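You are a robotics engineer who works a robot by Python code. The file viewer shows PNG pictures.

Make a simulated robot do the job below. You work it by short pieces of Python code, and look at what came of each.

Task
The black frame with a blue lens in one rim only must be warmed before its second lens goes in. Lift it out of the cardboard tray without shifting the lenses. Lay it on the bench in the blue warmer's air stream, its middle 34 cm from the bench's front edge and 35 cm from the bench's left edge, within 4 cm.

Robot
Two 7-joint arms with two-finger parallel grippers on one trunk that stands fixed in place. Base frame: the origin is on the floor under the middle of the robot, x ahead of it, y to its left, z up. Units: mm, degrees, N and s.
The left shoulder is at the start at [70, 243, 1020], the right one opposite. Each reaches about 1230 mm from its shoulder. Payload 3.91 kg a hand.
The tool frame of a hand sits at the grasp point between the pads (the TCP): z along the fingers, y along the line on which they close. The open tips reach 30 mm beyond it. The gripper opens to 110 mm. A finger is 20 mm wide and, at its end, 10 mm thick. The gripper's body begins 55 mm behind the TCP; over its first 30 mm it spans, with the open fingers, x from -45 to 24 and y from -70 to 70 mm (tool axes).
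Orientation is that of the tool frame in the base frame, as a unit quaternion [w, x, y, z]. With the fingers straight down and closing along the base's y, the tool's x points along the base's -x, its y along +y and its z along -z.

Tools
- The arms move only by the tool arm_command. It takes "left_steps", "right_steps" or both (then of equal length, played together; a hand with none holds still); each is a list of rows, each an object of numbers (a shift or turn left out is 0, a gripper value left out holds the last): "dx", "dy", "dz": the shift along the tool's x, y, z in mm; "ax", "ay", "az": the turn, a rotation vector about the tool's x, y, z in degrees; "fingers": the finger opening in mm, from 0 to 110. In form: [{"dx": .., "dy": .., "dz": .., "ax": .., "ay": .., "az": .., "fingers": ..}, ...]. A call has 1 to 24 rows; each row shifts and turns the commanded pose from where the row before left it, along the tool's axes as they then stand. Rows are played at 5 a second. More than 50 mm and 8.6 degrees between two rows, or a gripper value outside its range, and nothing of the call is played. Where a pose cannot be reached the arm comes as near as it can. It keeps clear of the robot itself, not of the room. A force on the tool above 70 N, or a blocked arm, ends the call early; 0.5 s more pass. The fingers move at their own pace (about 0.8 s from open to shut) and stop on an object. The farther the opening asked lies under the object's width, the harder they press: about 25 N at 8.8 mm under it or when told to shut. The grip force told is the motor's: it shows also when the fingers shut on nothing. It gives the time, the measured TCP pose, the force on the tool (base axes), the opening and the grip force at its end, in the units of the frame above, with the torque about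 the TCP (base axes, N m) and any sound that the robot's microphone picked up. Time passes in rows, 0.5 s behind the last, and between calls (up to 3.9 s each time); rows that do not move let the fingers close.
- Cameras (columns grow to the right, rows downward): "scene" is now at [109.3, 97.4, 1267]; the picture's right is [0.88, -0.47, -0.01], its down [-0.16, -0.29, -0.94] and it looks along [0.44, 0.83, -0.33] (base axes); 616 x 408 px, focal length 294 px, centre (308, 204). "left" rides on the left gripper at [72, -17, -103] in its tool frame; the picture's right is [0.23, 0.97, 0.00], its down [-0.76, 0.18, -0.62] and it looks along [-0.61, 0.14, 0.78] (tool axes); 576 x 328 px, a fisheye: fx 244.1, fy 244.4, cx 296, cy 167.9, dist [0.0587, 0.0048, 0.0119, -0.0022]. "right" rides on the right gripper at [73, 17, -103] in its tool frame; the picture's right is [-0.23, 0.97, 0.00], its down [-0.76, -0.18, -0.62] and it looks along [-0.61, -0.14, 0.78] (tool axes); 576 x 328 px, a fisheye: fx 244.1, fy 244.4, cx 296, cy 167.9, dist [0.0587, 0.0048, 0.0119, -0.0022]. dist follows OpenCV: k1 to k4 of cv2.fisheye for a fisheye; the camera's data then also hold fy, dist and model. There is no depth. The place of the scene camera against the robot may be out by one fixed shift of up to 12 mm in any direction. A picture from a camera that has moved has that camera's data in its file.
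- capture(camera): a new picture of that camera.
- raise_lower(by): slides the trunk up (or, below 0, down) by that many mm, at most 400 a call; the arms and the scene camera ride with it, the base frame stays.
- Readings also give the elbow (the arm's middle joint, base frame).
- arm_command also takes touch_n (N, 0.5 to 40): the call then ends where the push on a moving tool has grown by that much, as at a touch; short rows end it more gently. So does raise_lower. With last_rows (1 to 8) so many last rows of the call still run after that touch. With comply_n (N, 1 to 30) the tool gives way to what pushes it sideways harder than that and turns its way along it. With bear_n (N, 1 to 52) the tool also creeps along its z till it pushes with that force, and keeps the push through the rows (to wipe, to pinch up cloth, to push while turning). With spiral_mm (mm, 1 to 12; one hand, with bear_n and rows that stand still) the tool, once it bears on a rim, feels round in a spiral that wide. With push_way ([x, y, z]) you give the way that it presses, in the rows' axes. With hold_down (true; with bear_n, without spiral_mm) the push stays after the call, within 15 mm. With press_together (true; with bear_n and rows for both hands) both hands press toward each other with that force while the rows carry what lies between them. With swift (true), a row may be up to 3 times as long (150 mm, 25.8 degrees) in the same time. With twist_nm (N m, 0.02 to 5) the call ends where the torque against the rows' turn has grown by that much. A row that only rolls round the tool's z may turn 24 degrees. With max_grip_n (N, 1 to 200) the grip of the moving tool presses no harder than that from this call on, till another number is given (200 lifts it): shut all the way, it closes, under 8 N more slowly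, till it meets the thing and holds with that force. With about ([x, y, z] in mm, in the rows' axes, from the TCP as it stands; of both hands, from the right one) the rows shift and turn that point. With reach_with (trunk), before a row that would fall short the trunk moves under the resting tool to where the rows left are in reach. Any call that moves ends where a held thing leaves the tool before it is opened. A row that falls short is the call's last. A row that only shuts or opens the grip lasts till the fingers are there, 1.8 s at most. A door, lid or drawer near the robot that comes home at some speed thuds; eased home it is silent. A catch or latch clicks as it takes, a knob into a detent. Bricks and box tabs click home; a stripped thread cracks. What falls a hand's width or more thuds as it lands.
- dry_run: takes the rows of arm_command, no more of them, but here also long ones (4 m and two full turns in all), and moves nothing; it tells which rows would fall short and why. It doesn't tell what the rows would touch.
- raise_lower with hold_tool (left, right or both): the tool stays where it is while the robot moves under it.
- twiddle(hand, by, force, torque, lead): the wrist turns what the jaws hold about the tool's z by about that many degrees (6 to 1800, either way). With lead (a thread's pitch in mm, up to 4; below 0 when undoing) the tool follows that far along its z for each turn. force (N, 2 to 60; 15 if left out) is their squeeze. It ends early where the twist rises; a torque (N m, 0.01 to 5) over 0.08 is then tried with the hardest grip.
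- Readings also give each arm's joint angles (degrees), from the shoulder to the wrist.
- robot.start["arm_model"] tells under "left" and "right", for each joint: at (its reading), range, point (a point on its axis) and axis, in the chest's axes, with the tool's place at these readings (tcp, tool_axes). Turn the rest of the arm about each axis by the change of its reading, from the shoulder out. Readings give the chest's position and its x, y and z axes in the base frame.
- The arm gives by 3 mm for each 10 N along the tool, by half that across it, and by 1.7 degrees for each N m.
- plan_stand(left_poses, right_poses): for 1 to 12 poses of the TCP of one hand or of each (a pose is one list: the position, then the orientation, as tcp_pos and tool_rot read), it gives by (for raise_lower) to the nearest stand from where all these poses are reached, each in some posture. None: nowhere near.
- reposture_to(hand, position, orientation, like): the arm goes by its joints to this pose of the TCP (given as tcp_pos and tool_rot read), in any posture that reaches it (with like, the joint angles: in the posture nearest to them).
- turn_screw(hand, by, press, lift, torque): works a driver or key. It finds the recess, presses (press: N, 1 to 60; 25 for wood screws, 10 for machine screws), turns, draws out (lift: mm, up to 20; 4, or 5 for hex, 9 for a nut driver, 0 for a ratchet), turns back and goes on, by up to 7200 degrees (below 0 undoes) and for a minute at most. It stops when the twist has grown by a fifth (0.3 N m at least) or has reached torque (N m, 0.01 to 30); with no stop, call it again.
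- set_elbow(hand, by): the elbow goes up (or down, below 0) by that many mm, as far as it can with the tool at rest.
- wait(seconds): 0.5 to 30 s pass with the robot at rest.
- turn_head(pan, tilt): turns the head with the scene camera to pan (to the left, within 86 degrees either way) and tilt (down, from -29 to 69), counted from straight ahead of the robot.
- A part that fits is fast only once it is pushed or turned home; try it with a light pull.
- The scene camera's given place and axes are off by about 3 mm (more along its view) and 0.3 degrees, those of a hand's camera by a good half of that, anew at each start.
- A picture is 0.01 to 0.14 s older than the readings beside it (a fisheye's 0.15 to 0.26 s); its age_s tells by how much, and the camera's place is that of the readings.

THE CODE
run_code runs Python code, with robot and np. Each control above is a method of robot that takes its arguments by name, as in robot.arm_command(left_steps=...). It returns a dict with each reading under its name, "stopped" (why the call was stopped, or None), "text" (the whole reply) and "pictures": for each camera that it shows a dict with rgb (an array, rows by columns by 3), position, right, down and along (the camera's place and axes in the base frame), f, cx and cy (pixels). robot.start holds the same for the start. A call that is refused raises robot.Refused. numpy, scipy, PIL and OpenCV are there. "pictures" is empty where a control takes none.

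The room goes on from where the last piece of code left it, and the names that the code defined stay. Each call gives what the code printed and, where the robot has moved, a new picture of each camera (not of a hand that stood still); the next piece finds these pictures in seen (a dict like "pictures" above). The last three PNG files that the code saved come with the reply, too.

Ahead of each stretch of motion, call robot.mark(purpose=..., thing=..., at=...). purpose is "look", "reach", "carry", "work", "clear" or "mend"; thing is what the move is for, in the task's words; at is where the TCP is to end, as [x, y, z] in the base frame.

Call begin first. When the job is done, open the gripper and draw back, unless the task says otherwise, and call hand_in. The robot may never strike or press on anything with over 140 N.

Request:
begin()

```text
The code runs in /workdir/runs/start0.
t: 0.0
left_tcp_pos: [557.0, 647.6, 1051.1]
left_tool_rot: [0.0, 0.0, 1.0, 0.0]
left_ft_force: [-0.3, 0.5, 0.3]
left_wrist_torque: [-0.01, -0.05, 0.01]
left_opening: 110.1
left_grasp_force: 0.1
left_joint angles: [10.7, 95.4, 10.8, 109.2, 102.2, -108.0, 21.1]
left_elbow: [96.5, 780.0, 1083.6]
right_tcp_pos: [734.9, 7.8, 1063.8]
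right_tool_rot: [-0.001, 0.0, 1.0, -0.001]
right_ft_force: [0.3, -0.1, 0.0]
right_wrist_torque: [0.03, 0.03, -0.01]
right_opening: 110.2
right_grasp_force: 0.0
right_joint angles: [90.7, 23.1, -64.4, 98.0, 94.2, -115.3, 75.9]
right_elbow: [583.6, -426.7, 1041.1]
trunk travel left (down, up): [-465.0, 475.0]
chest position: [7.5, 4.2, 1020.4]
chest axes: [[1.0, 0.0004, -0.008], [-0.0004, 1.0, -0.004], [0.008, 0.004, 1.0]]
head pan, tilt: [61.9, 19.0]
at 0 s; pictures: scene, right, left
```

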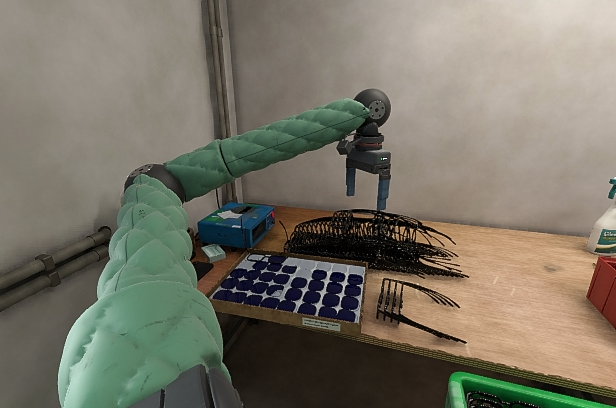

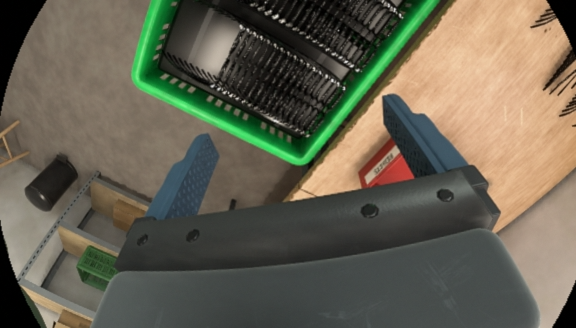

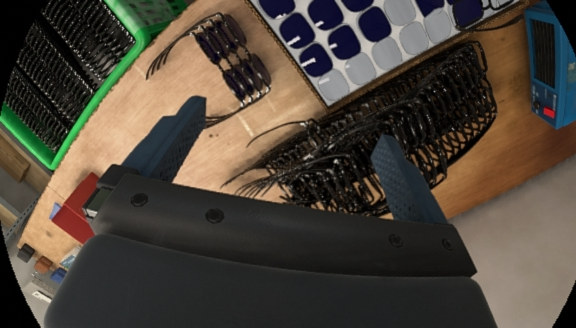

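```python
from PIL import Image
import cv2
s=robot.start
print(s.keys())
for k,p in s['pictures'].items():
    print(k,{a:(b if a!='rgb' else b.shape) for a,b in p.items()})
def save(p,name,box=None,z=3):
    im=Image.fromarray(p['rgb'])
    if box: im=im.crop(box)
    im=im.resize((im.width*z,im.height*z),Image.BICUBIC)
    im.save(name)
save(s['pictures']['scene'],'a.png',(180,180,400,350),6)
save(s['pictures']['left'],'b.png',None,3)
print(s['arm_model'])
```

```text
dict_keys(['stopped', 'text', 't', 'left_tcp_pos', 'left_tool_rot', 'left_ft_force', 'left_wrist_torque', 'left_opening', 'left_grasp_force', 'left_joint angles', 'left_elbow', 'right_tcp_pos', 'right_tool_rot', 'right_ft_force', 'right_wrist_torque', 'right_opening', 'right_grasp_force', 'right_joint angles', 'right_elbow', 'trunk travel left (down, up)', 'chest position', 'chest axes', 'head pan, tilt', 'pictures', 'arm_model'])
scene {'position': array([ 109.3,   97.4, 1267. ]), 'right': array([ 0.8826, -0.4701, -0.0052]), 'down': array([-0.1606, -0.291 , -0.9431]), 'along': array([ 0.4419,  0.8333, -0.3323]), 'f': 293.9, 'cx': 308.0, 'cy': 204.0, 'age_s': 0.036, 'rgb': (408, 616, 3)}
right {'position': array([ 662.9,   23.5, 1165.8]), 'right': array([ 2.267e-01,  9.740e-01, -7.000e-04]), 'down': array([ 0.7618, -0.1768,  0.6233]), 'along': array([ 0.6069, -0.1418, -0.782 ]), 'f': 244.1, 'cx': 296.0, 'cy': 167.9, 'fy': 244.4, 'dist': array([ 0.0587,  0.0048,  0.0119, -0.0022]), 'model': 'fisheye', 'age_s': 0.178, 'rgb': (328, 576, 3)}
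left {'position': array([ 484.6,  631.6, 1155.6]), 'right': array([-2.283e-01,  9.736e-01, -7.000e-04]), 'down': array([0.7602, 0.1787, 0.6245]), 'along': array([ 0.6082,  0.1421, -0.781 ]), 'f': 244.1, 'cx': 296.0, 'cy': 167.9, 'fy': 244.4, 'dist': array([ 0.0587,  0.0048,  0.0119, -0.0022]), 'model': 'fisheye', 'age_s': 0.236, 'rgb': (328, 576, 3)}
{'left': {'at': [10.7, 95.37, 10.8, 109.17, 102.22, -108.05, 21.1], 'range': [[-66.0, 170.0], [-23.0, 147.0], [-147.0, 147.0], [2.0, 144.0], [-164.0, 164.0], [-115.0, 115.0], [-172.0, 172.0]], 'point': [[61.8, 151.8, 1.8], [61.8, 238.4, 2.2], [58.9, 399.9, 17.7], [86.4, 776.0, 67.8], [238.0, 755.5, 127.0], [537.5, 638.5, 235.9], [538.3, 638.9, 180.9]], 'axis': [[0.0, -1.0, -0.004], [0.9811, -0.0007, 0.1936], [0.0181, -0.9952, -0.0958], [0.3731, 0.0956, -0.9228], [-0.8821, 0.3448, -0.3209], [-0.36, -0.9329, -0.0128], [-0.0155, -0.0078, 0.9998]], 'slides': [False, False, False, False, False, False, False], 'tcp': [540.4, 640.0, 46.0], 'tool_axes': [[-0.9999, 0.0, -0.0155], [-0.0001, 1.0, 0.0078], [0.0155, 0.0078, -0.9998]]}, 'right': {'at': [90.71, 23.09, -64.38, 97.98, 94.17, -115.28, 75.88], 'range': [[-66.0, 170.0], [-23.0, 147.0], [-147.0, 147.0], [2.0, 144.0], [-164.0, 164.0], [-115.0, 115.0], [-172.0, 172.0]], 'point': [[61.8, -159.9, 0.6], [61.8, -246.6, 0.3], [211.1, -310.2, 3.0], [572.0, -427.9, 26.0], [641.7, -298.5, 98.5], [714.3, -1.7, 246.6], [715.2, -1.4, 191.6]], 'axis': [[0.0, -1.0, -0.004], [0.0203, 0.004, -0.9998], [0.9197, -0.3922, 0.0171], [-0.1878, -0.4013, 0.8965], [0.2138, 0.8741, 0.4361], [0.9698, -0.2437, 0.0131], [0.0151, 0.0066, -0.9999]], 'slides': [False, False, False, False, False, False, False], 'tcp': [717.2, -0.5, 56.6], 'tool_axes': [[-0.9999, -0.0003, -0.0151], [-0.0004, 1.0, 0.0066], [0.0151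, 0.0066, -0.9999]]}}
at 0 s; pictures: a.png, b.png
```

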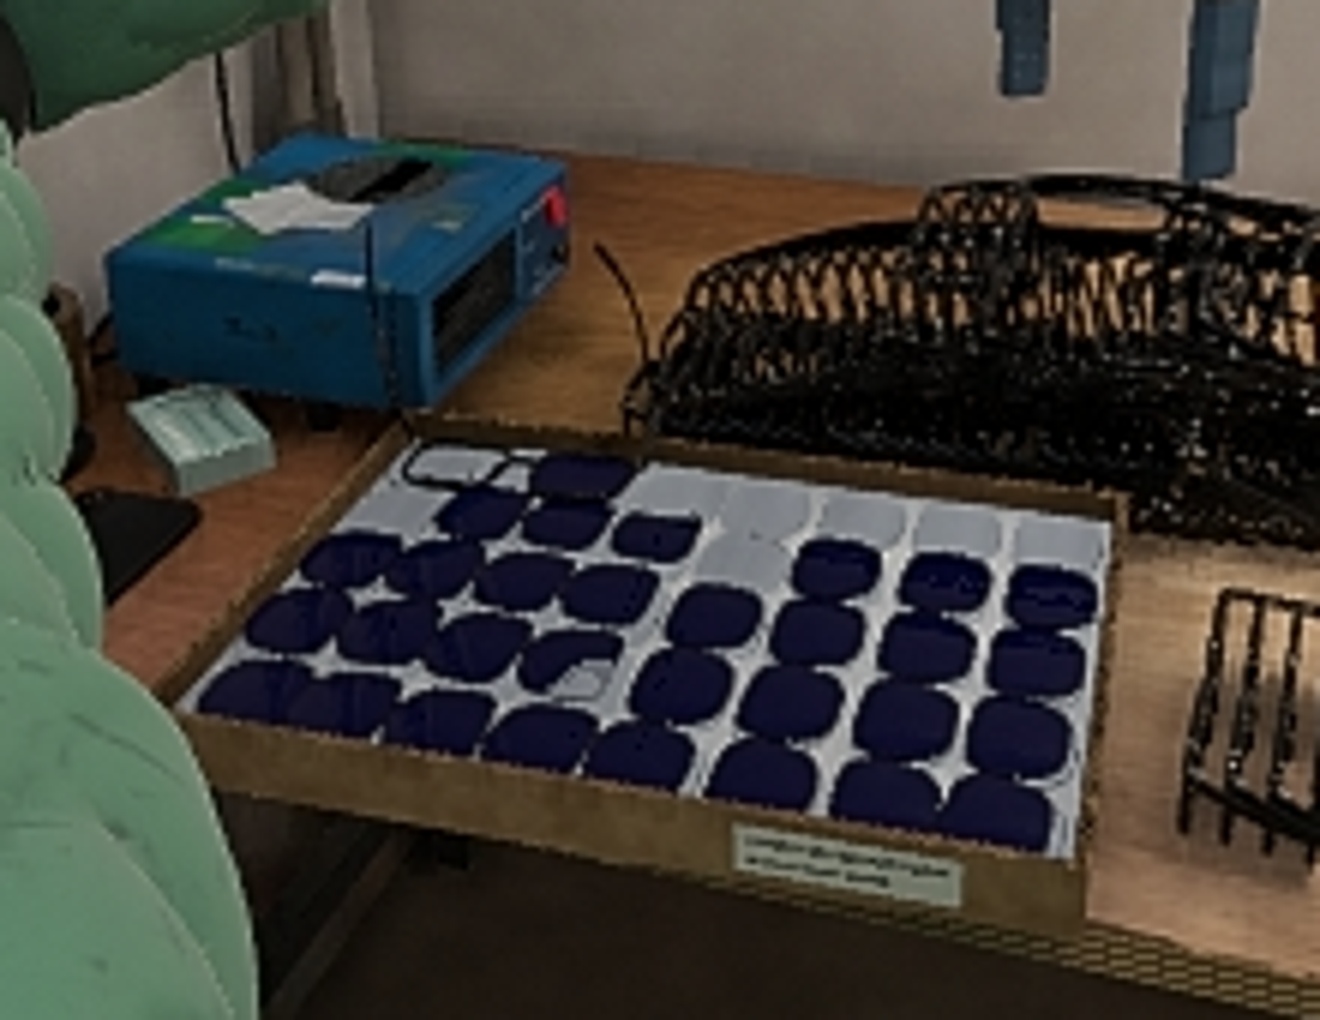

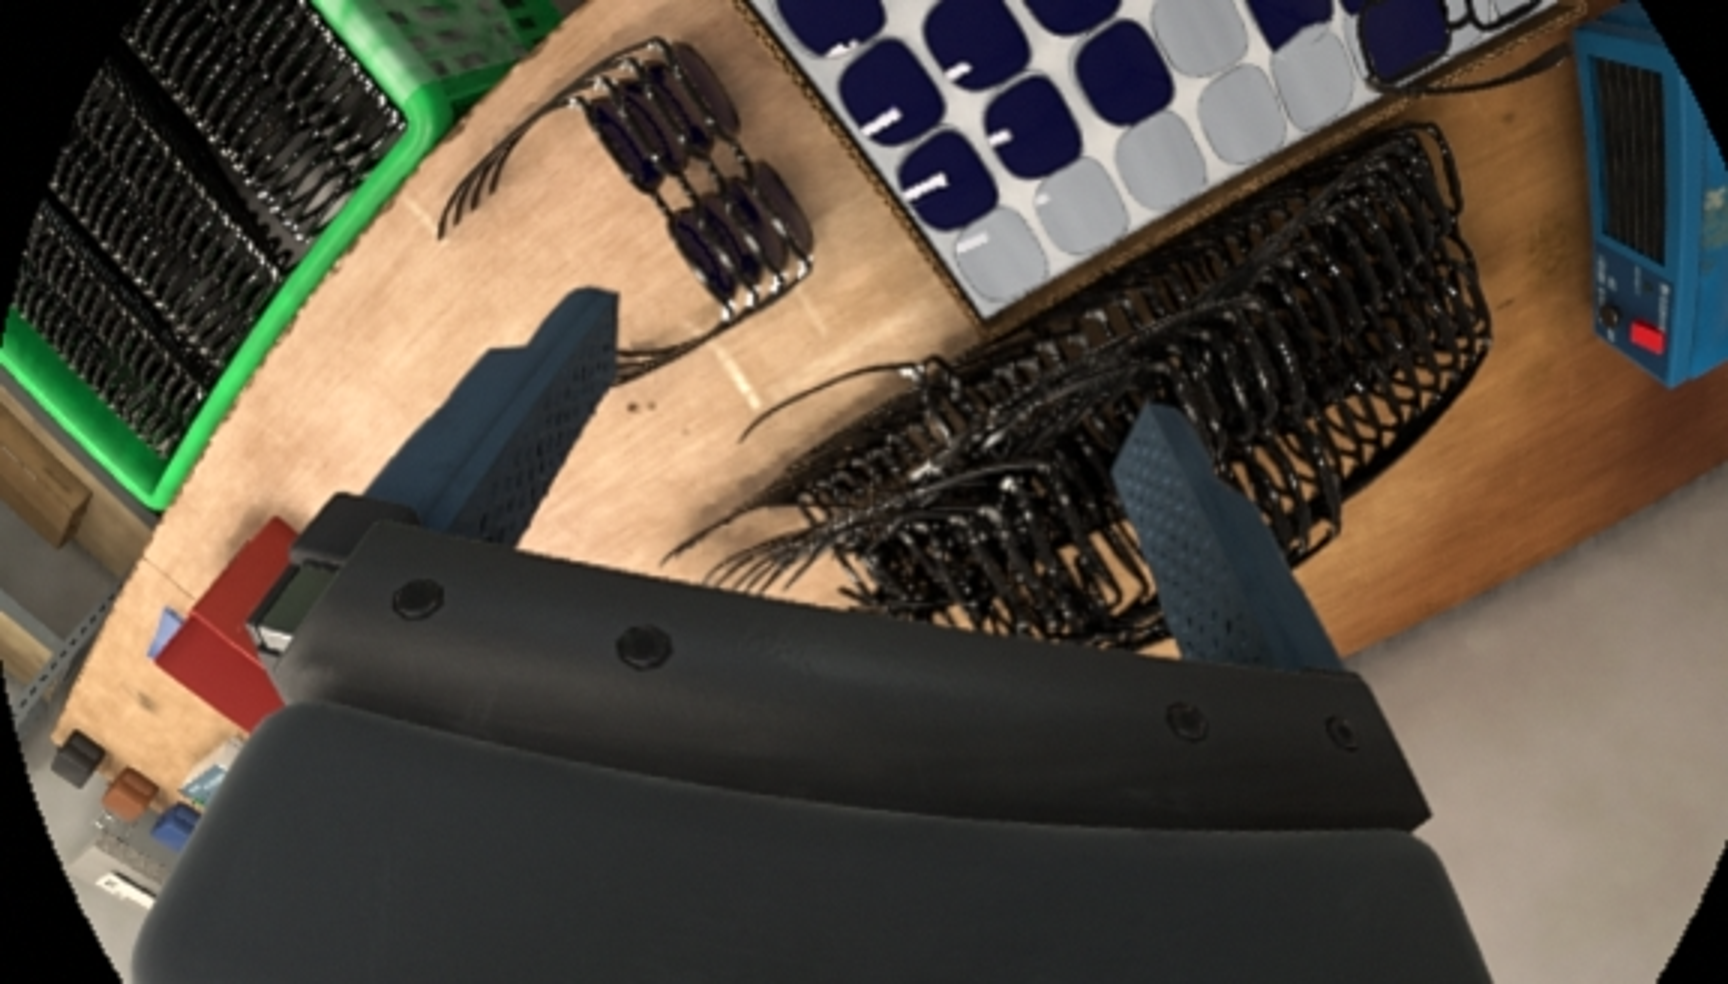

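```python
from scipy.spatial.transform import Rotation as Rot
def ray(p,u,v):
    if p.get('model')=='fisheye':
        K=np.array([[p['f'],0,p['cx']],[0,p['fy'],p['cy']],[0,0,1]])
        xd=(u-p['cx'])/p['f']; yd=(v-p['cy'])/p['fy']
        td=np.hypot(xd,yd); k=p['dist']; th=td
        for _ in range(30):
            f=th*(1+k[0]*th**2+k[1]*th**4+k[2]*th**6+k[3]*th**8)-td
            df=1+3*k[0]*th**2+5*k[1]*th**4+7*k[2]*th**6+9*k[3]*th**8
            th-=f/df
        d=np.array([np.sin(th)*xd/max(td,1e-9),np.sin(th)*yd/max(td,1e-9),np.cos(th)])
    else:
        d=np.array([(u-p['cx'])/p['f'],(v-p['cy'])/p['f'],1.])
    d=d[0]*np.array(p['right'])+d[1]*np.array(p['down'])+d[2]*np.array(p['along'])
    return np.array(p['position'],float),d/np.linalg.norm(d)
def proj(p,X):
    X=np.asarray(X,float)-p['position']
    c=np.array([X@p['right'],X@p['down'],X@p['along']])
    if p.get('model')=='fisheye':
        r=np.hypot(c[0],c[1]); th=np.arctan2(r,c[2]);k=p['dist']
        td=th*(1+k[0]*th**2+k[1]*th**4+k[2]*th**6+k[3]*th**8)
        return np.array([p['cx']+p['f']*td*c[0]/r,p['cy']+p['fy']*td*c[1]/r])
    return np.array([p['cx']+p['f']*c[0]/c[2],p['cy']+p['f']*c[1]/c[2]])
def onz(p,u,v,z):
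    o,d=ray(p,u,v); return o+d*(z-o[2])/d[2]
def tri(*obs):
    A=np.zeros((3,3));b=np.zeros(3);R=[]
    for p,u,v in obs:
        o,d=ray(p,u,v);M=np.eye(3)-np.outer(d,d);A+=M;b+=M@o;R.append((o,M))
    X=np.linalg.solve(A,b)
    return X.round(1),[round(np.linalg.norm(M@(X-o)),1) for o,M in R]
S0=s['pictures']['scene'];L0=s['pictures']['left'];R0=s['pictures']['right']
def sa(x,y): return (S0,180+x/6-.5,180+y/6-.5)
def lb(x,y): return (L0,x/3-.5,y/3-.5)
print('tray far right top',tri(sa(1125,495),lb(985,335)))
print('tray far left top',tri(sa(408,412),lb(1585,12)))
print('switch',tri(sa(556,205),lb(1648,337)))
print('lens r',tri(sa(1050,595),lb(948,180)))
print('lens frame',tri(sa(585,475),lb(1403,40)))
print('temple tip',tri(sa(598,243),lb(1570,50)))
print('warmer top back corner',tri(sa(568,160),lb(1672,388)))
save(S0,'a.png',None,3)
```

```text
tray far right top (array([642.3, 719.8, 793.1]), [np.float64(2.7), np.float64(2.7)])
tray far left top (array([347.8, 989.8, 789.7]), [np.float64(1.2), np.float64(1.2)])
switch (array([ 489.3, 1112. ,  847.7]), [np.float64(1.8), np.float64(1.8)])
lens r (array([566.9, 679.7, 780.7]), [np.float64(1.7), np.float64(1.7)])
lens frame (array([414.8, 888.8, 781.8]), [np.float64(1.1), np.float64(1.1)])
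temple tip (array([413.9, 854. , 930.1]), [np.float64(1.3), np.float64(1.3)])
warmer top back corner (array([ 507.1, 1133.8,  869.2]), [np.float64(1.4), np.float64(1.4)])
at 0 s; pictures: a.png
```

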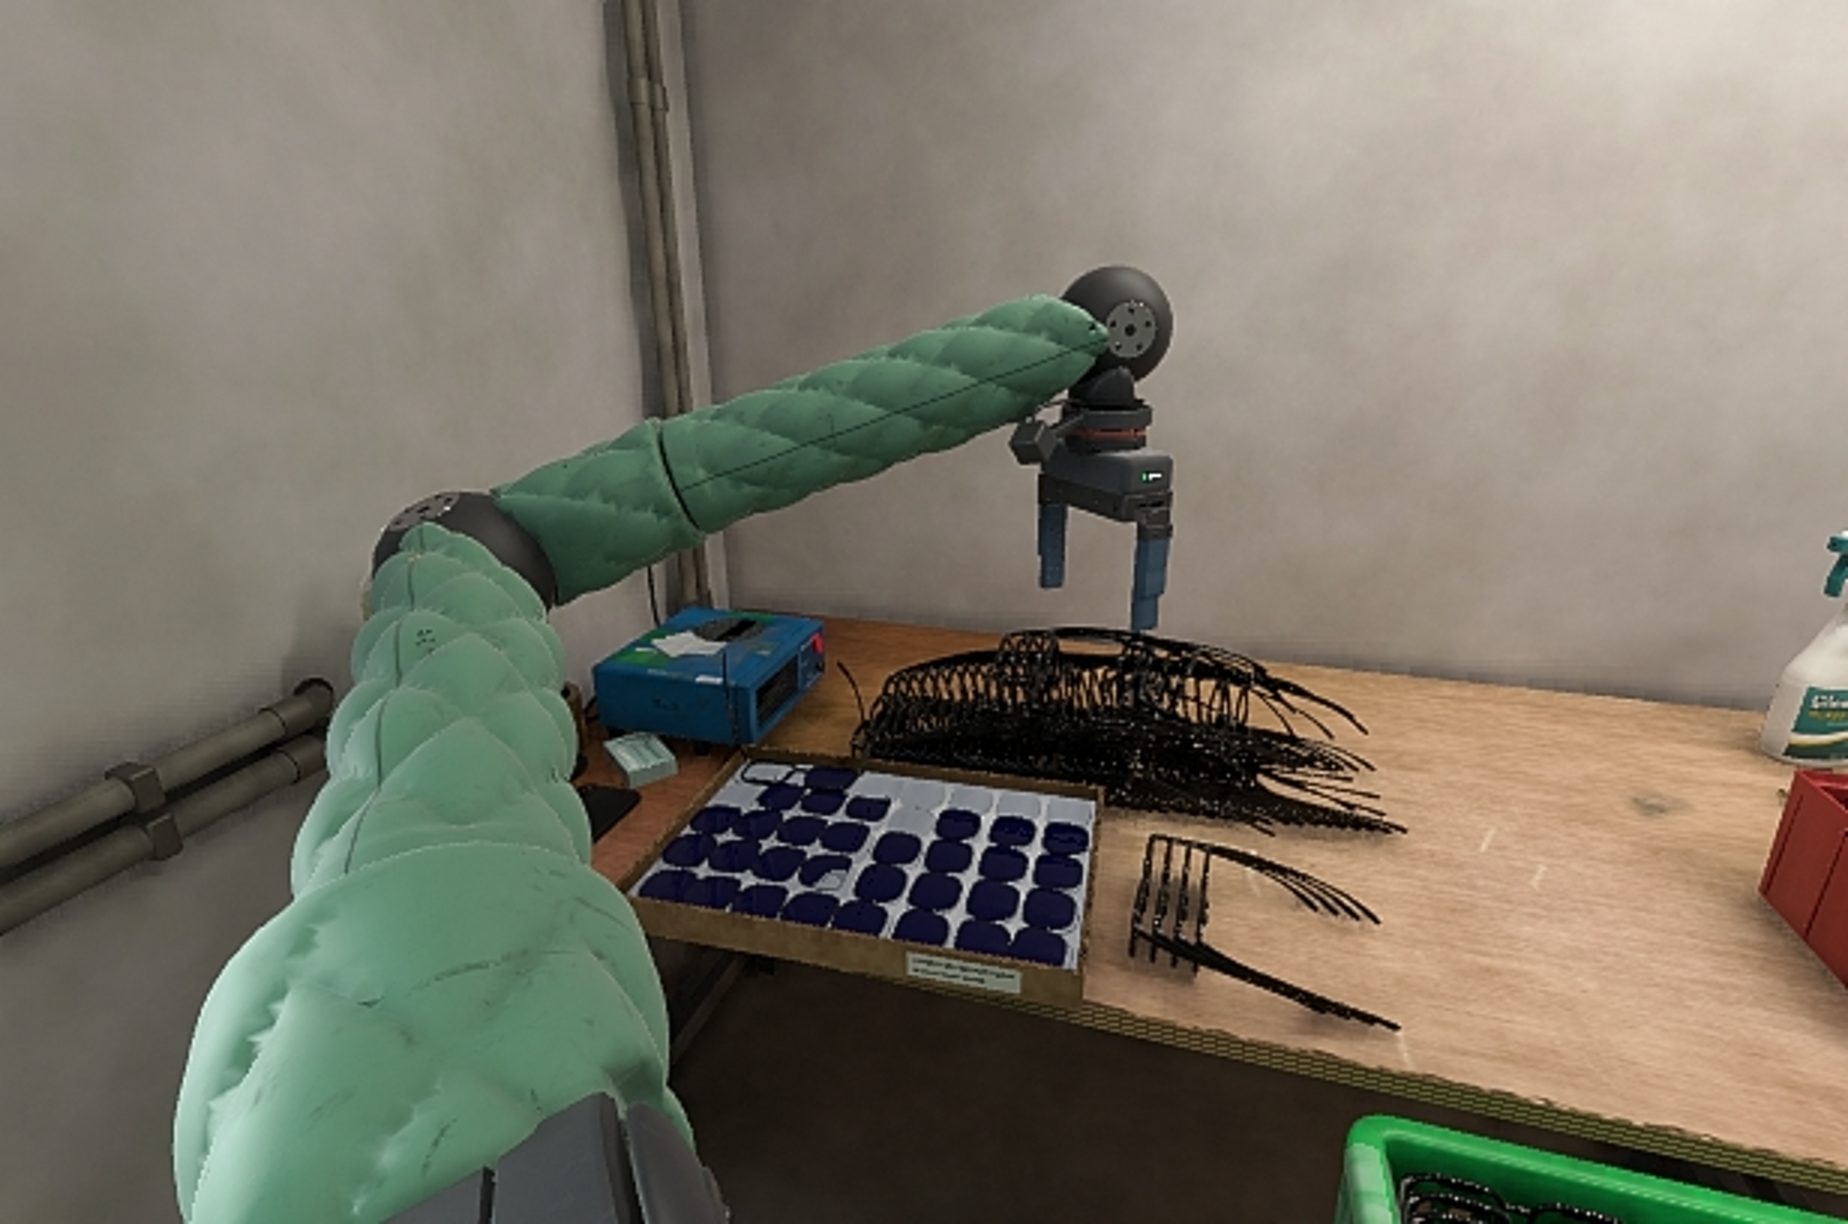

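```python
def s3(x,y): return (S0,x/3-.5,y/3-.5)
print('scratch',tri(sa(0,0) if 0 else s3(1253,880),lb(735,372)))
print('scratch2',tri(s3(1404,1050),lb(420,212)))
print('tip',tri(s3(1400,1027),lb(441,238)))
def projv(p,X):
    X=X-p['position']
    c=np.stack([X@p['right'],X@p['down'],X@p['along']],-1)
    if p.get('model')=='fisheye':
        r=np.hypot(c[...,0],c[...,1])+1e-9; th=np.arctan2(r,c[...,2]);k=p['dist']
        td=th*(1+k[0]*th**2+k[1]*th**4+k[2]*th**6+k[3]*th**8)
        u=p['cx']+p['f']*td*c[...,0]/r; v=p['cy']+p['fy']*td*c[...,1]/r
        u[th>1.45]=-1e4
    else:
        u=p['cx']+p['f']*c[...,0]/c[...,2]; v=p['cy']+p['f']*c[...,1]/c[...,2]
        u[c[...,2]<=0]=-1e4
    return u.astype(np.float32),v.astype(np.float32)
def top(p,z,O,ex,ey,xr,yr,sc=1.,grid=100):
    xs=np.arange(xr[0],xr[1],1/sc); ys=np.arange(yr[1],yr[0],-1/sc)
    A,B=np.meshgrid(xs,ys)
    X=np.array([O[0],O[1],z])+A[...,None]*np.r_[ex,0]+B[...,None]*np.r_[ey,0]
    u,v=projv(p,X)
    im=cv2.remap(p['rgb'],u,v,cv2.INTER_CUBIC)
    if grid:
        ov=im.copy()
        for g in np.arange(np.ceil(xr[0]/grid)*grid,xr[1],grid):
            c=int((g-xr[0])*sc); cv2.line(ov,(c,0),(c,im.shape[0]),(255,255,0),1); cv2.putText(im,str(int(g)),(c+2,12),0,.45,(255,255,0));cv2.putText(ov,str(int(g)),(c+2,12),0,.45,(255,255,0))
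        for g in np.arange(np.ceil(yr[0]/grid)*grid,yr[1],grid):
            c=int((yr[1]-g)*sc); cv2.line(ov,(0,c),(im.shape[1],c),(255,255,0),1); cv2.putText(im,str(int(g)),(2,c-2),0,.45,(255,255,0));cv2.putText(ov,str(int(g)),(2,c-2),0,.45,(255,255,0))
        im=cv2.addWeighted(im,.65,ov,.35,0)
    return im
ims=[top(p,755,(0,0),(1,0),(0,1),(-200,1200),(0,1600),.5) for p in (S0,L0,R0)]
Image.fromarray(np.hstack(ims)).save('a.png')
```

```text
scratch (array([724.9, 584.6, 738.3]), [np.float64(0.0), np.float64(0.0)])
scratch2 (array([644. , 375.2, 754.3]), [np.float64(2.5), np.float64(2.5)])
tip (array([659.2, 389.7, 755.6]), [np.float64(2.9), np.float64(2.9)])
at 0 s; pictures: none, as the robot has not moved
```

View /workdir/runs/start0/a.png

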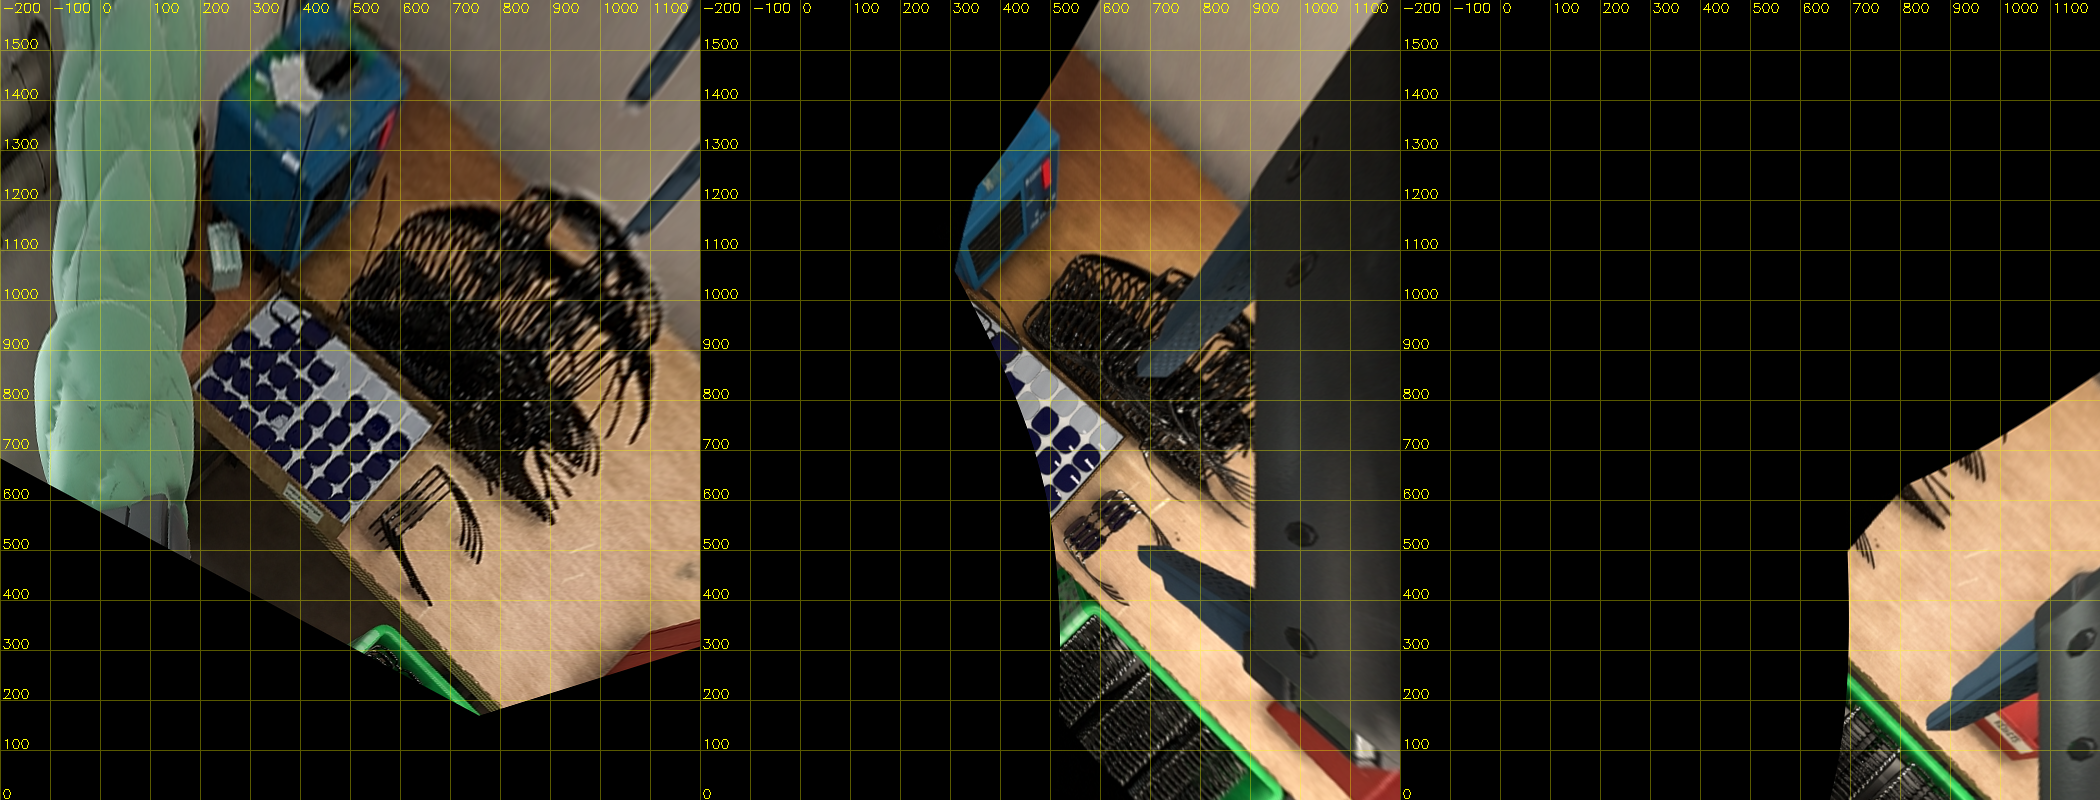

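```python
save(S0,'a.png',(340,300,616,408),6)
save(R0,'b.png',(270,0,576,220),5)
save(L0,'c.png',(420,0,576,140),9)
```

```text
at 0 s; pictures: a.png, b.png, c.png
```

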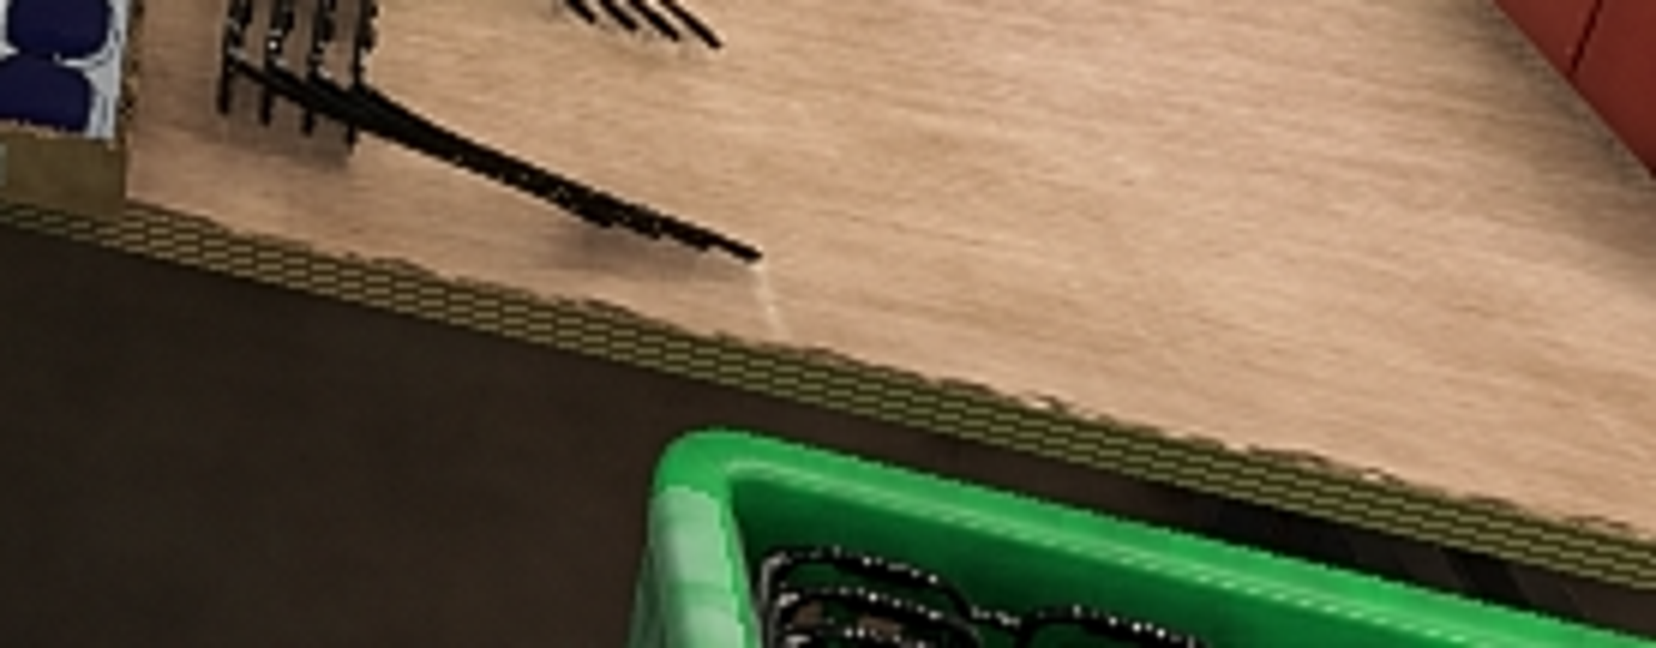

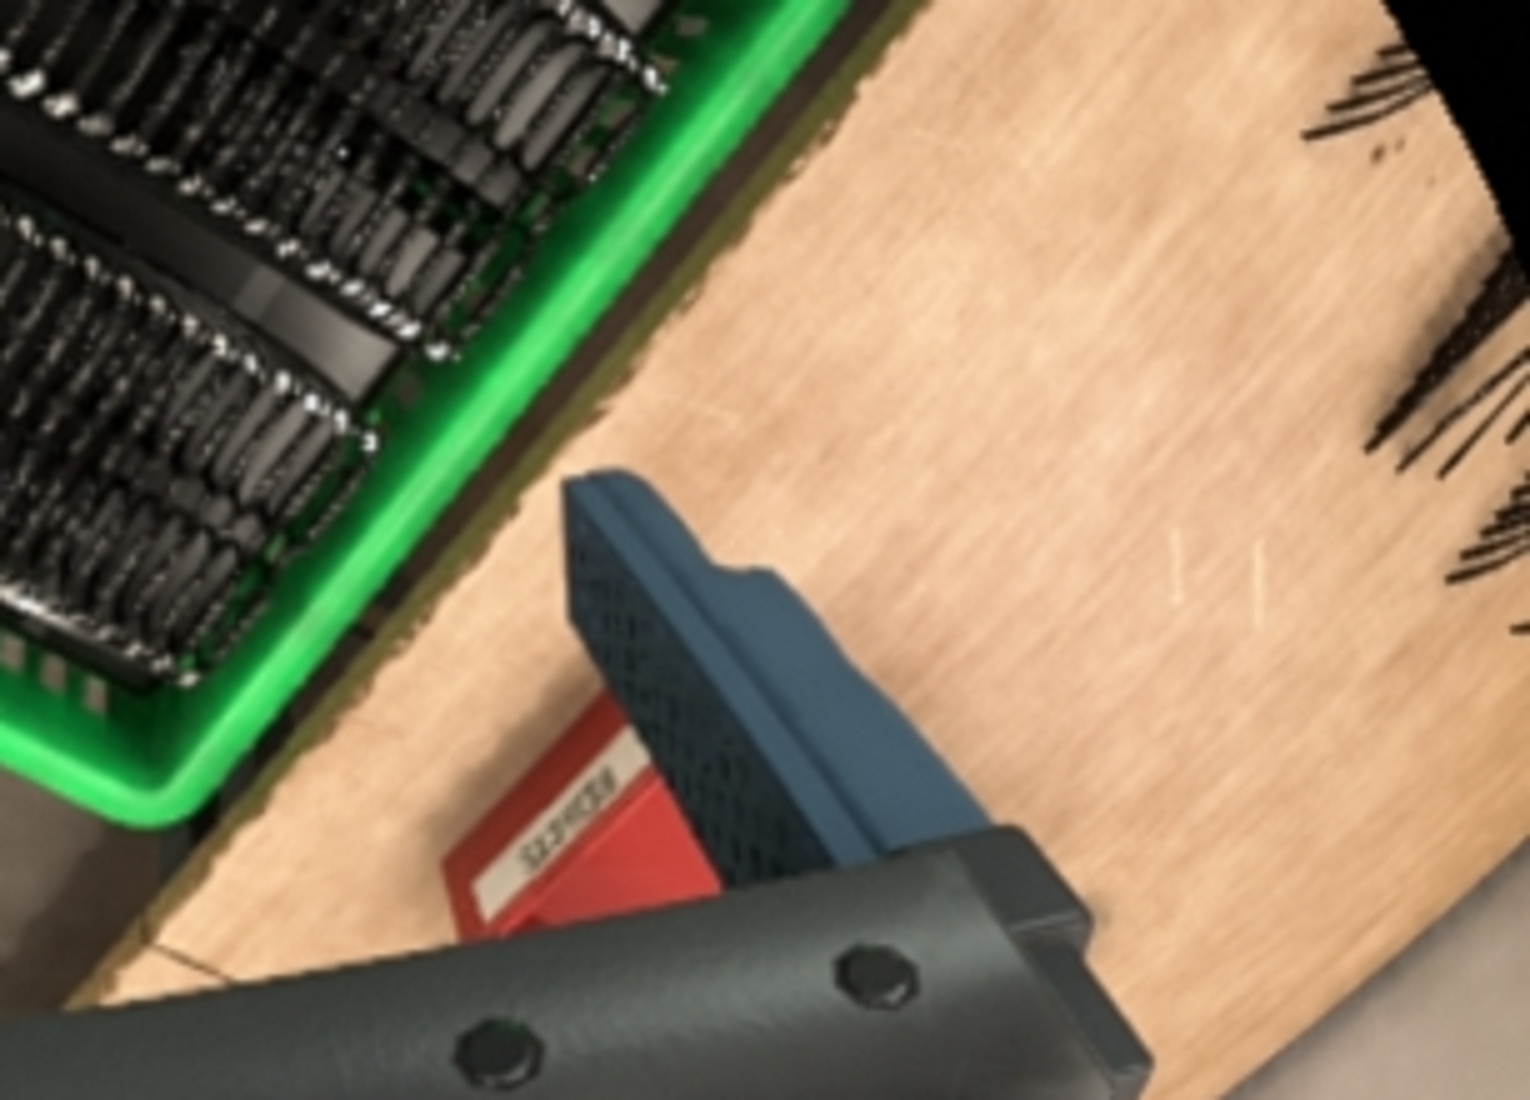

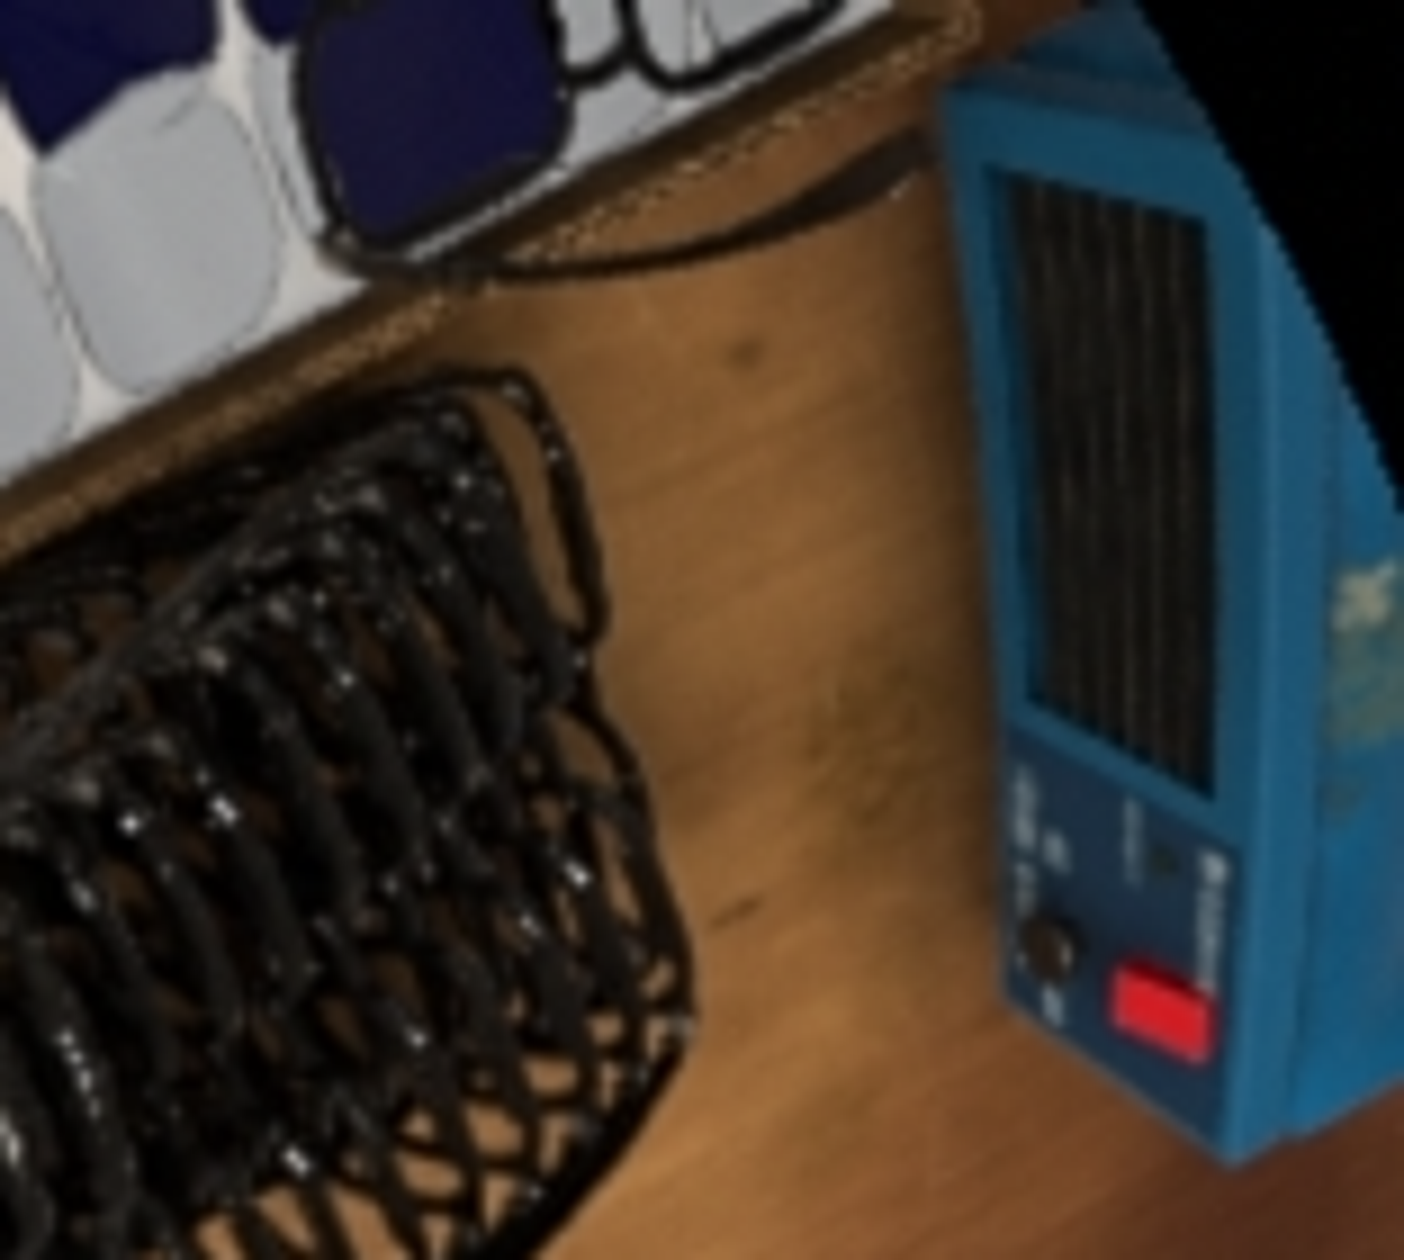

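```python
def sc(x,y): return (S0,340+x/6-.5,300+y/6-.5)
def rb(x,y): return (R0,270+x/5-.5,y/5-.5)
def lc(x,y): return (L0,420+x/9-.5,y/9-.5)
print('spot',tri(rb(1380,153),lb(634,407)))
print('scr',tri(rb(1259,585),s3(1488,838)), tri(rb(1177,567),s3(1537,875)))
print('tip',tri(rb(1368,450),s3(1406,830),lb(665,561)))
print('seam',tri(rb(147,935),lb(143,560)))
for z in (745,750,755):
    print(z)
    for o in [sc(130,200),sc(780,350),sc(1650,540),rb(930,0),rb(640,365),rb(440,605),rb(150,935),lb(575,5),lb(470,110),lb(265,360),lb(143,560)]:
        print(onz(*o,z).round(0)[:2],end=' ')
    print()
```

```text
spot (array([757.2, 520.4, 747.8]), [np.float64(2.1), np.float64(2.1)])
scr (array([952.2, 496.7, 759.3]), [np.float64(4.8), np.float64(4.8)]) (array([935.8, 440.9, 757.6]), [np.float64(4.3), np.float64(4.3)])
tip (array([890.1, 547. , 758. ]), [np.float64(4.6), np.float64(6.9), np.float64(3.5)])
seam (array([1048.5,  -57. ,  750.3]), [np.float64(6.0), np.float64(6.0)])
745
[481. 531.] [640. 364.] [815. 187.] [696. 292.] [817. 175.] [901.  91.] [1046.  -57.] [515. 469.] [579. 408.] [776. 214.] [1066.  -71.] 
750
[477. 527.] [635. 361.] [808. 186.] [696. 289.] [815. 174.] [899.  90.] [1041.  -56.] [515. 471.] [578. 411.] [772. 219.] [1059.  -63.] 
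755
[474. 523.] [630. 359.] [801. 185.] [696. 286.] [813. 172.] [896.  90.] [1037.  -56.] [514. 473.] [577. 414.] [769. 224.] [1052.  -54.]
at 0 s; pictures: none, as the robot has not moved
```

```python
ea=np.array([1,-1,0])/2**.5; eb=np.array([1,1,0])/2**.5; ez=np.array([0,0,1.])
O=np.array([493.5,493.5,0])
def ab(X): X=np.asarray(X,float); return np.array([(X-O)@ea,(X-O)@eb,X[2]]).round(1)
def W(a,b,z): return O+a*ea+b*eb+z*ez
save(S0,'a.png',(175,170,300,300),10)
def Rq(q): return Rot.from_quat([q[1],q[2],q[3],q[0]])
def qR(R): q=R.as_quat(); return [q[3],q[0],q[1],q[2]]
Rdown=Rq([0,0,1,0])
def yaw(d): return Rot.from_euler('z',d,degrees=True)*Rdown
def rows_from(p0,R0_,poses,fing=None):
    rows=[];p=np.array(p0,float);R=R0_
    for i,(p1,R1) in enumerate(poses):
        d=R.inv().apply(np.array(p1)-p); r=(R.inv()*R1).as_rotvec(degrees=True)
        row=dict(dx=d[0],dy=d[1],dz=d[2],ax=r[0],ay=r[1],az=r[2])
        row={k:float(v) for k,v in row.items()}
        if fing is not None and fing[i] is not None: row['fingers']=float(fing[i])
        rows.append(row);p=np.array(p1,float);R=R1
    return rows
def line(p0,R0_,p1,R1,n,ease=True):
    out=[];rv=(R1*R0_.inv()).as_rotvec()
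    for i in range(1,n+1):
        t=i/n
        if ease: t=t*t*(3-2*t)
        out.append((np.array(p0)+(np.array(p1)-np.array(p0))*t,Rot.from_rotvec(rv*t)*R0_))
    return out
pc=np.array(s['left_tcp_pos']);Rc=Rq(s['left_tool_rot'])
for nm,o in dict(hR=lc(330,245),brid=lc(590,75),rimL=lc(760,50),rimR=lc(480,215)).items(): print(nm,ab(onz(*o,783)))
for nm,o in dict(l=sa(403,465),r=sa(640,470),tl=sa(408,412),tr=sa(1125,495),nl=sa(165,705),nr=sa(1085,865)).items(): print(nm,ab(onz(*o,783)),ab(onz(*o,791)))
p1=W(-308,205,1000)
rows=rows_from(pc,Rc,line(pc,Rc,p1,yaw(47),10),np.linspace(104,50,10))
print(robot.dry_run(left_steps=rows)['text'])
print(robot.plan_stand(left_poses=[list(W(-308,215,885))+qR(yaw(47)),list(W(-410,410,850))+qR(yaw(130)),list(W(-410,410,980))+qR(yaw(130))]))
```

```text
hR [-307.3  236.8  783. ]
brid [-368.2  227.7  783. ]
rimL [-406.5  236.2  783. ]
rimR [-338.6  243.3  783. ]
l [-435.5  204.5  783. ] [-428.1  192.   791. ]
r [-309.   236.2  783. ] [-303.7  223.1  791. ]
tl [-462.1  260.4  783. ] [-454.3  247.   791. ]
tr [-53.6 284.2 783. ] [-52.6 270.4 791. ]
nl [-435.1  -12.8  783. ] [-427.7  -21.7  791. ]
nr [-38.1   4.  783. ] [-37.3  -5.1 791. ]
every row is in reach
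{'stopped': None, 'text': 'by: 0.0', 'by': 0.0, 'pictures': {}}
at 0 s; pictures: scene, a.png
```

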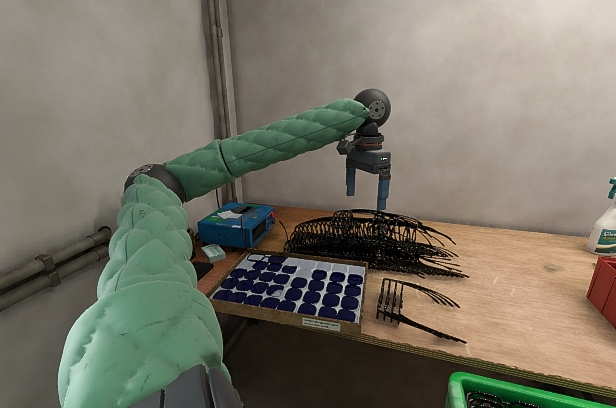

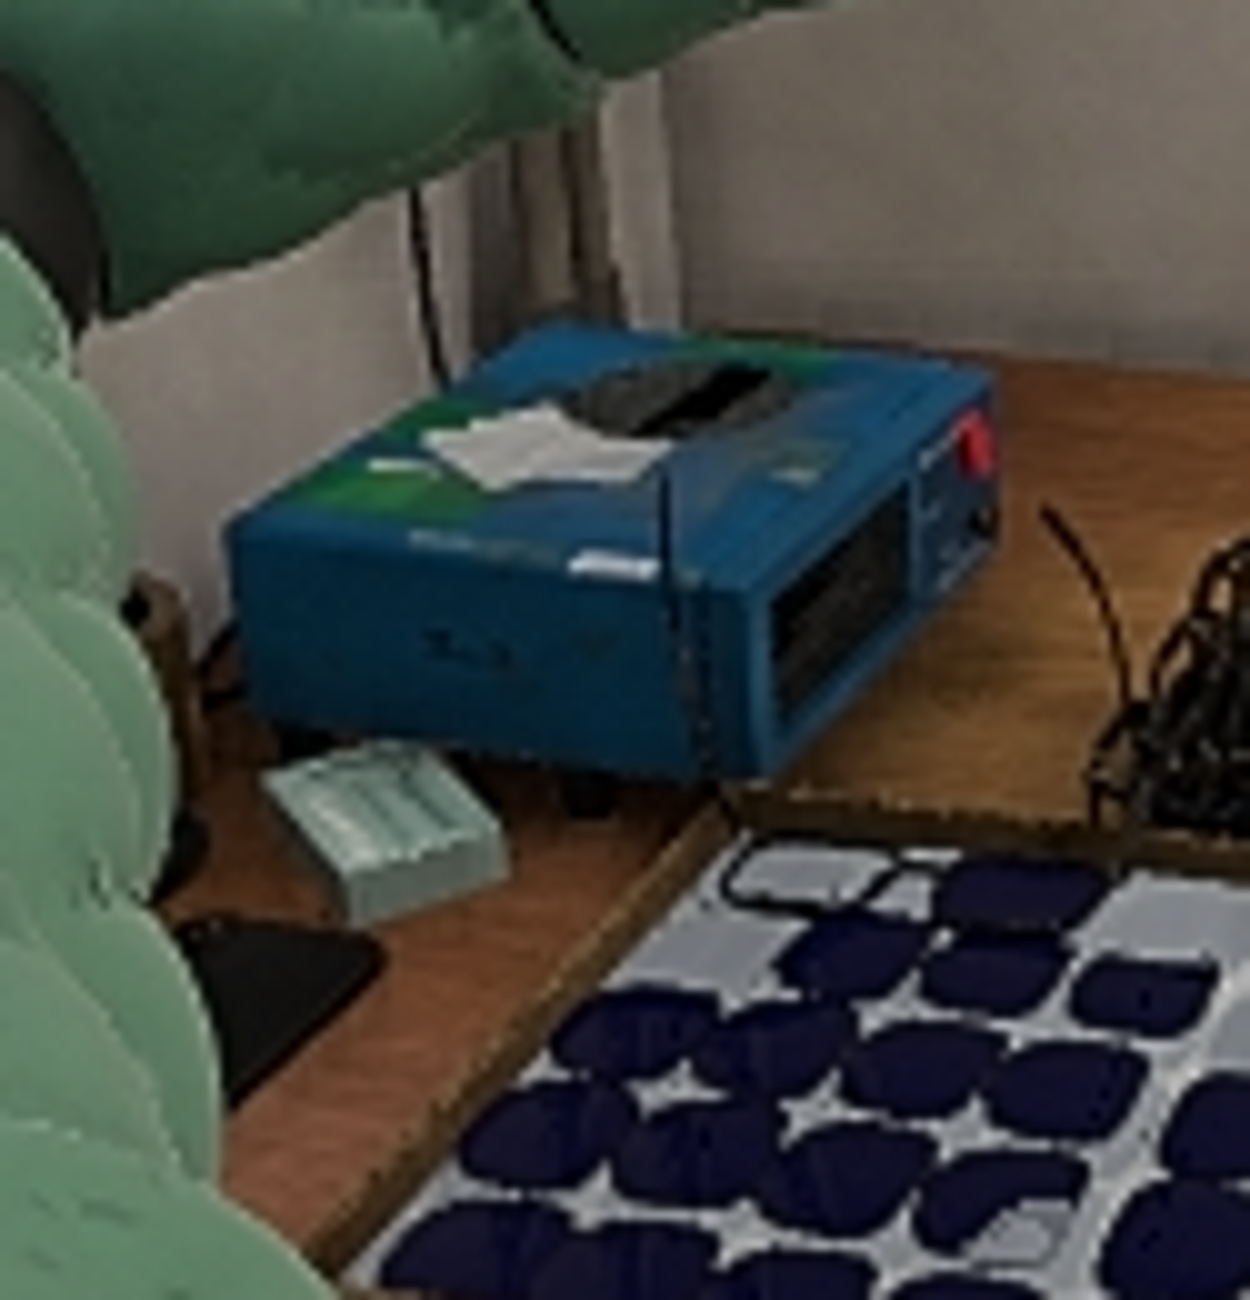

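```python
print(ab(onz(S0,175+20.5-.5,170+67-.5,750)),ab(onz(S0,175+68.5-.5,170+33-.5,750)))
p1=W(-308,205,1000);R1=yaw(47)
robot.mark(purpose='reach',thing='black frame with one blue lens',at=[float(v) for v in W(-308,210,890)])
r=robot.arm_command(left_steps=rows)
print(r['text']); pc,Rc=p1,R1
```

```text
[-746.2  345.5  750. ] [-765.9  777.2  750. ]
t: 3.5
left_tcp_pos: [419.1, 857.2, 1000.6]
left_tool_rot: [0.0, -0.396, 0.918, -0.002]
left_ft_force: [-0.1, 0.2, 0.8]
left_wrist_torque: [0.01, 0.03, 0.02]
left_opening: 50.2
left_grasp_force: 0.1
left_joint angles: [42.6, 119.1, -46.0, 100.8, 110.7, -86.3, 36.3]
left_elbow: [-68.6, 730.4, 1213.9]
right_tcp_pos: [733.8, 6.8, 1064.2]
right_tool_rot: [-0.001, 0.0, 1.0, -0.001]
right_ft_force: [0.4, -0.7, -0.1]
right_wrist_torque: [-0.01, 0.02, -0.02]
right_opening: 110.2
right_grasp_force: 0.0
right_joint angles: [90.6, 23.1, -64.5, 97.8, 94.2, -115.3, 75.7]
right_elbow: [579.7, -422.8, 1042.3]
left joints allow a turn about the tool's z of: [210.0, -160.0]
trunk travel left (down, up): [-465.0, 475.0]
chest position: [5.9, 4.1, 1019.3]
chest axes: [[1.0, 0.0, -0.0066], [0.0, 1.0, -0.0043], [0.0066, 0.0043, 1.0]]
head pan, tilt: [61.9, 19.0]
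at 3 s; pictures: scene, left
```

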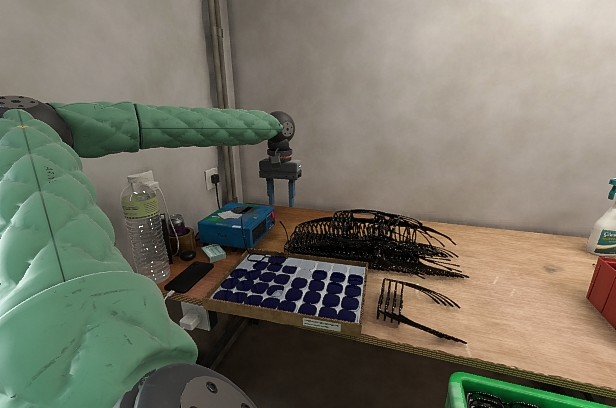

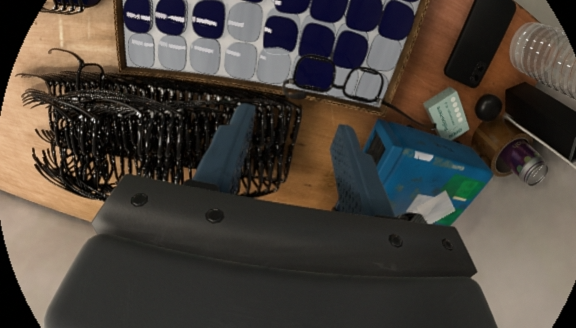

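```python
S1=seen['scene'];L1=seen['left']
print({k:v for k,v in S1.items() if k!='rgb'});print({k:v for k,v in L1.items() if k!='rgb'})
save(L1,'a.png',(250,20,450,160),8)
save(S1,'b.png',(110,160,310,340),7)
ims=[top(p,750,O,ea[:2],eb[:2],(-850,-200),(-80,620),1.4,50) for p in (S1,L1)]
Image.fromarray(np.hstack(ims)).save('c.png')
```

```text
{'position': array([ 107.5,   97.7, 1267.5]), 'right': array([ 0.8824, -0.4704, -0.0038]), 'down': array([-0.1593, -0.2912, -0.9433]), 'along': array([ 0.4426,  0.833 , -0.332 ]), 'f': 293.9, 'cx': 308.0, 'cy': 204.0, 'age_s': 0.023}
{'position': array([ 382.2,  793.5, 1105.7]), 'right': array([-8.653e-01,  5.013e-01,  7.000e-04]), 'down': array([0.3928, 0.6773, 0.6221]), 'along': array([ 0.3113,  0.5386, -0.7829]), 'f': 244.1, 'cx': 296.0, 'cy': 167.9, 'fy': 244.4, 'dist': array([ 0.0587,  0.0048,  0.0119, -0.0022]), 'model': 'fisheye', 'age_s': 0.223}
at 3 s; pictures: a.png, b.png, c.png
```

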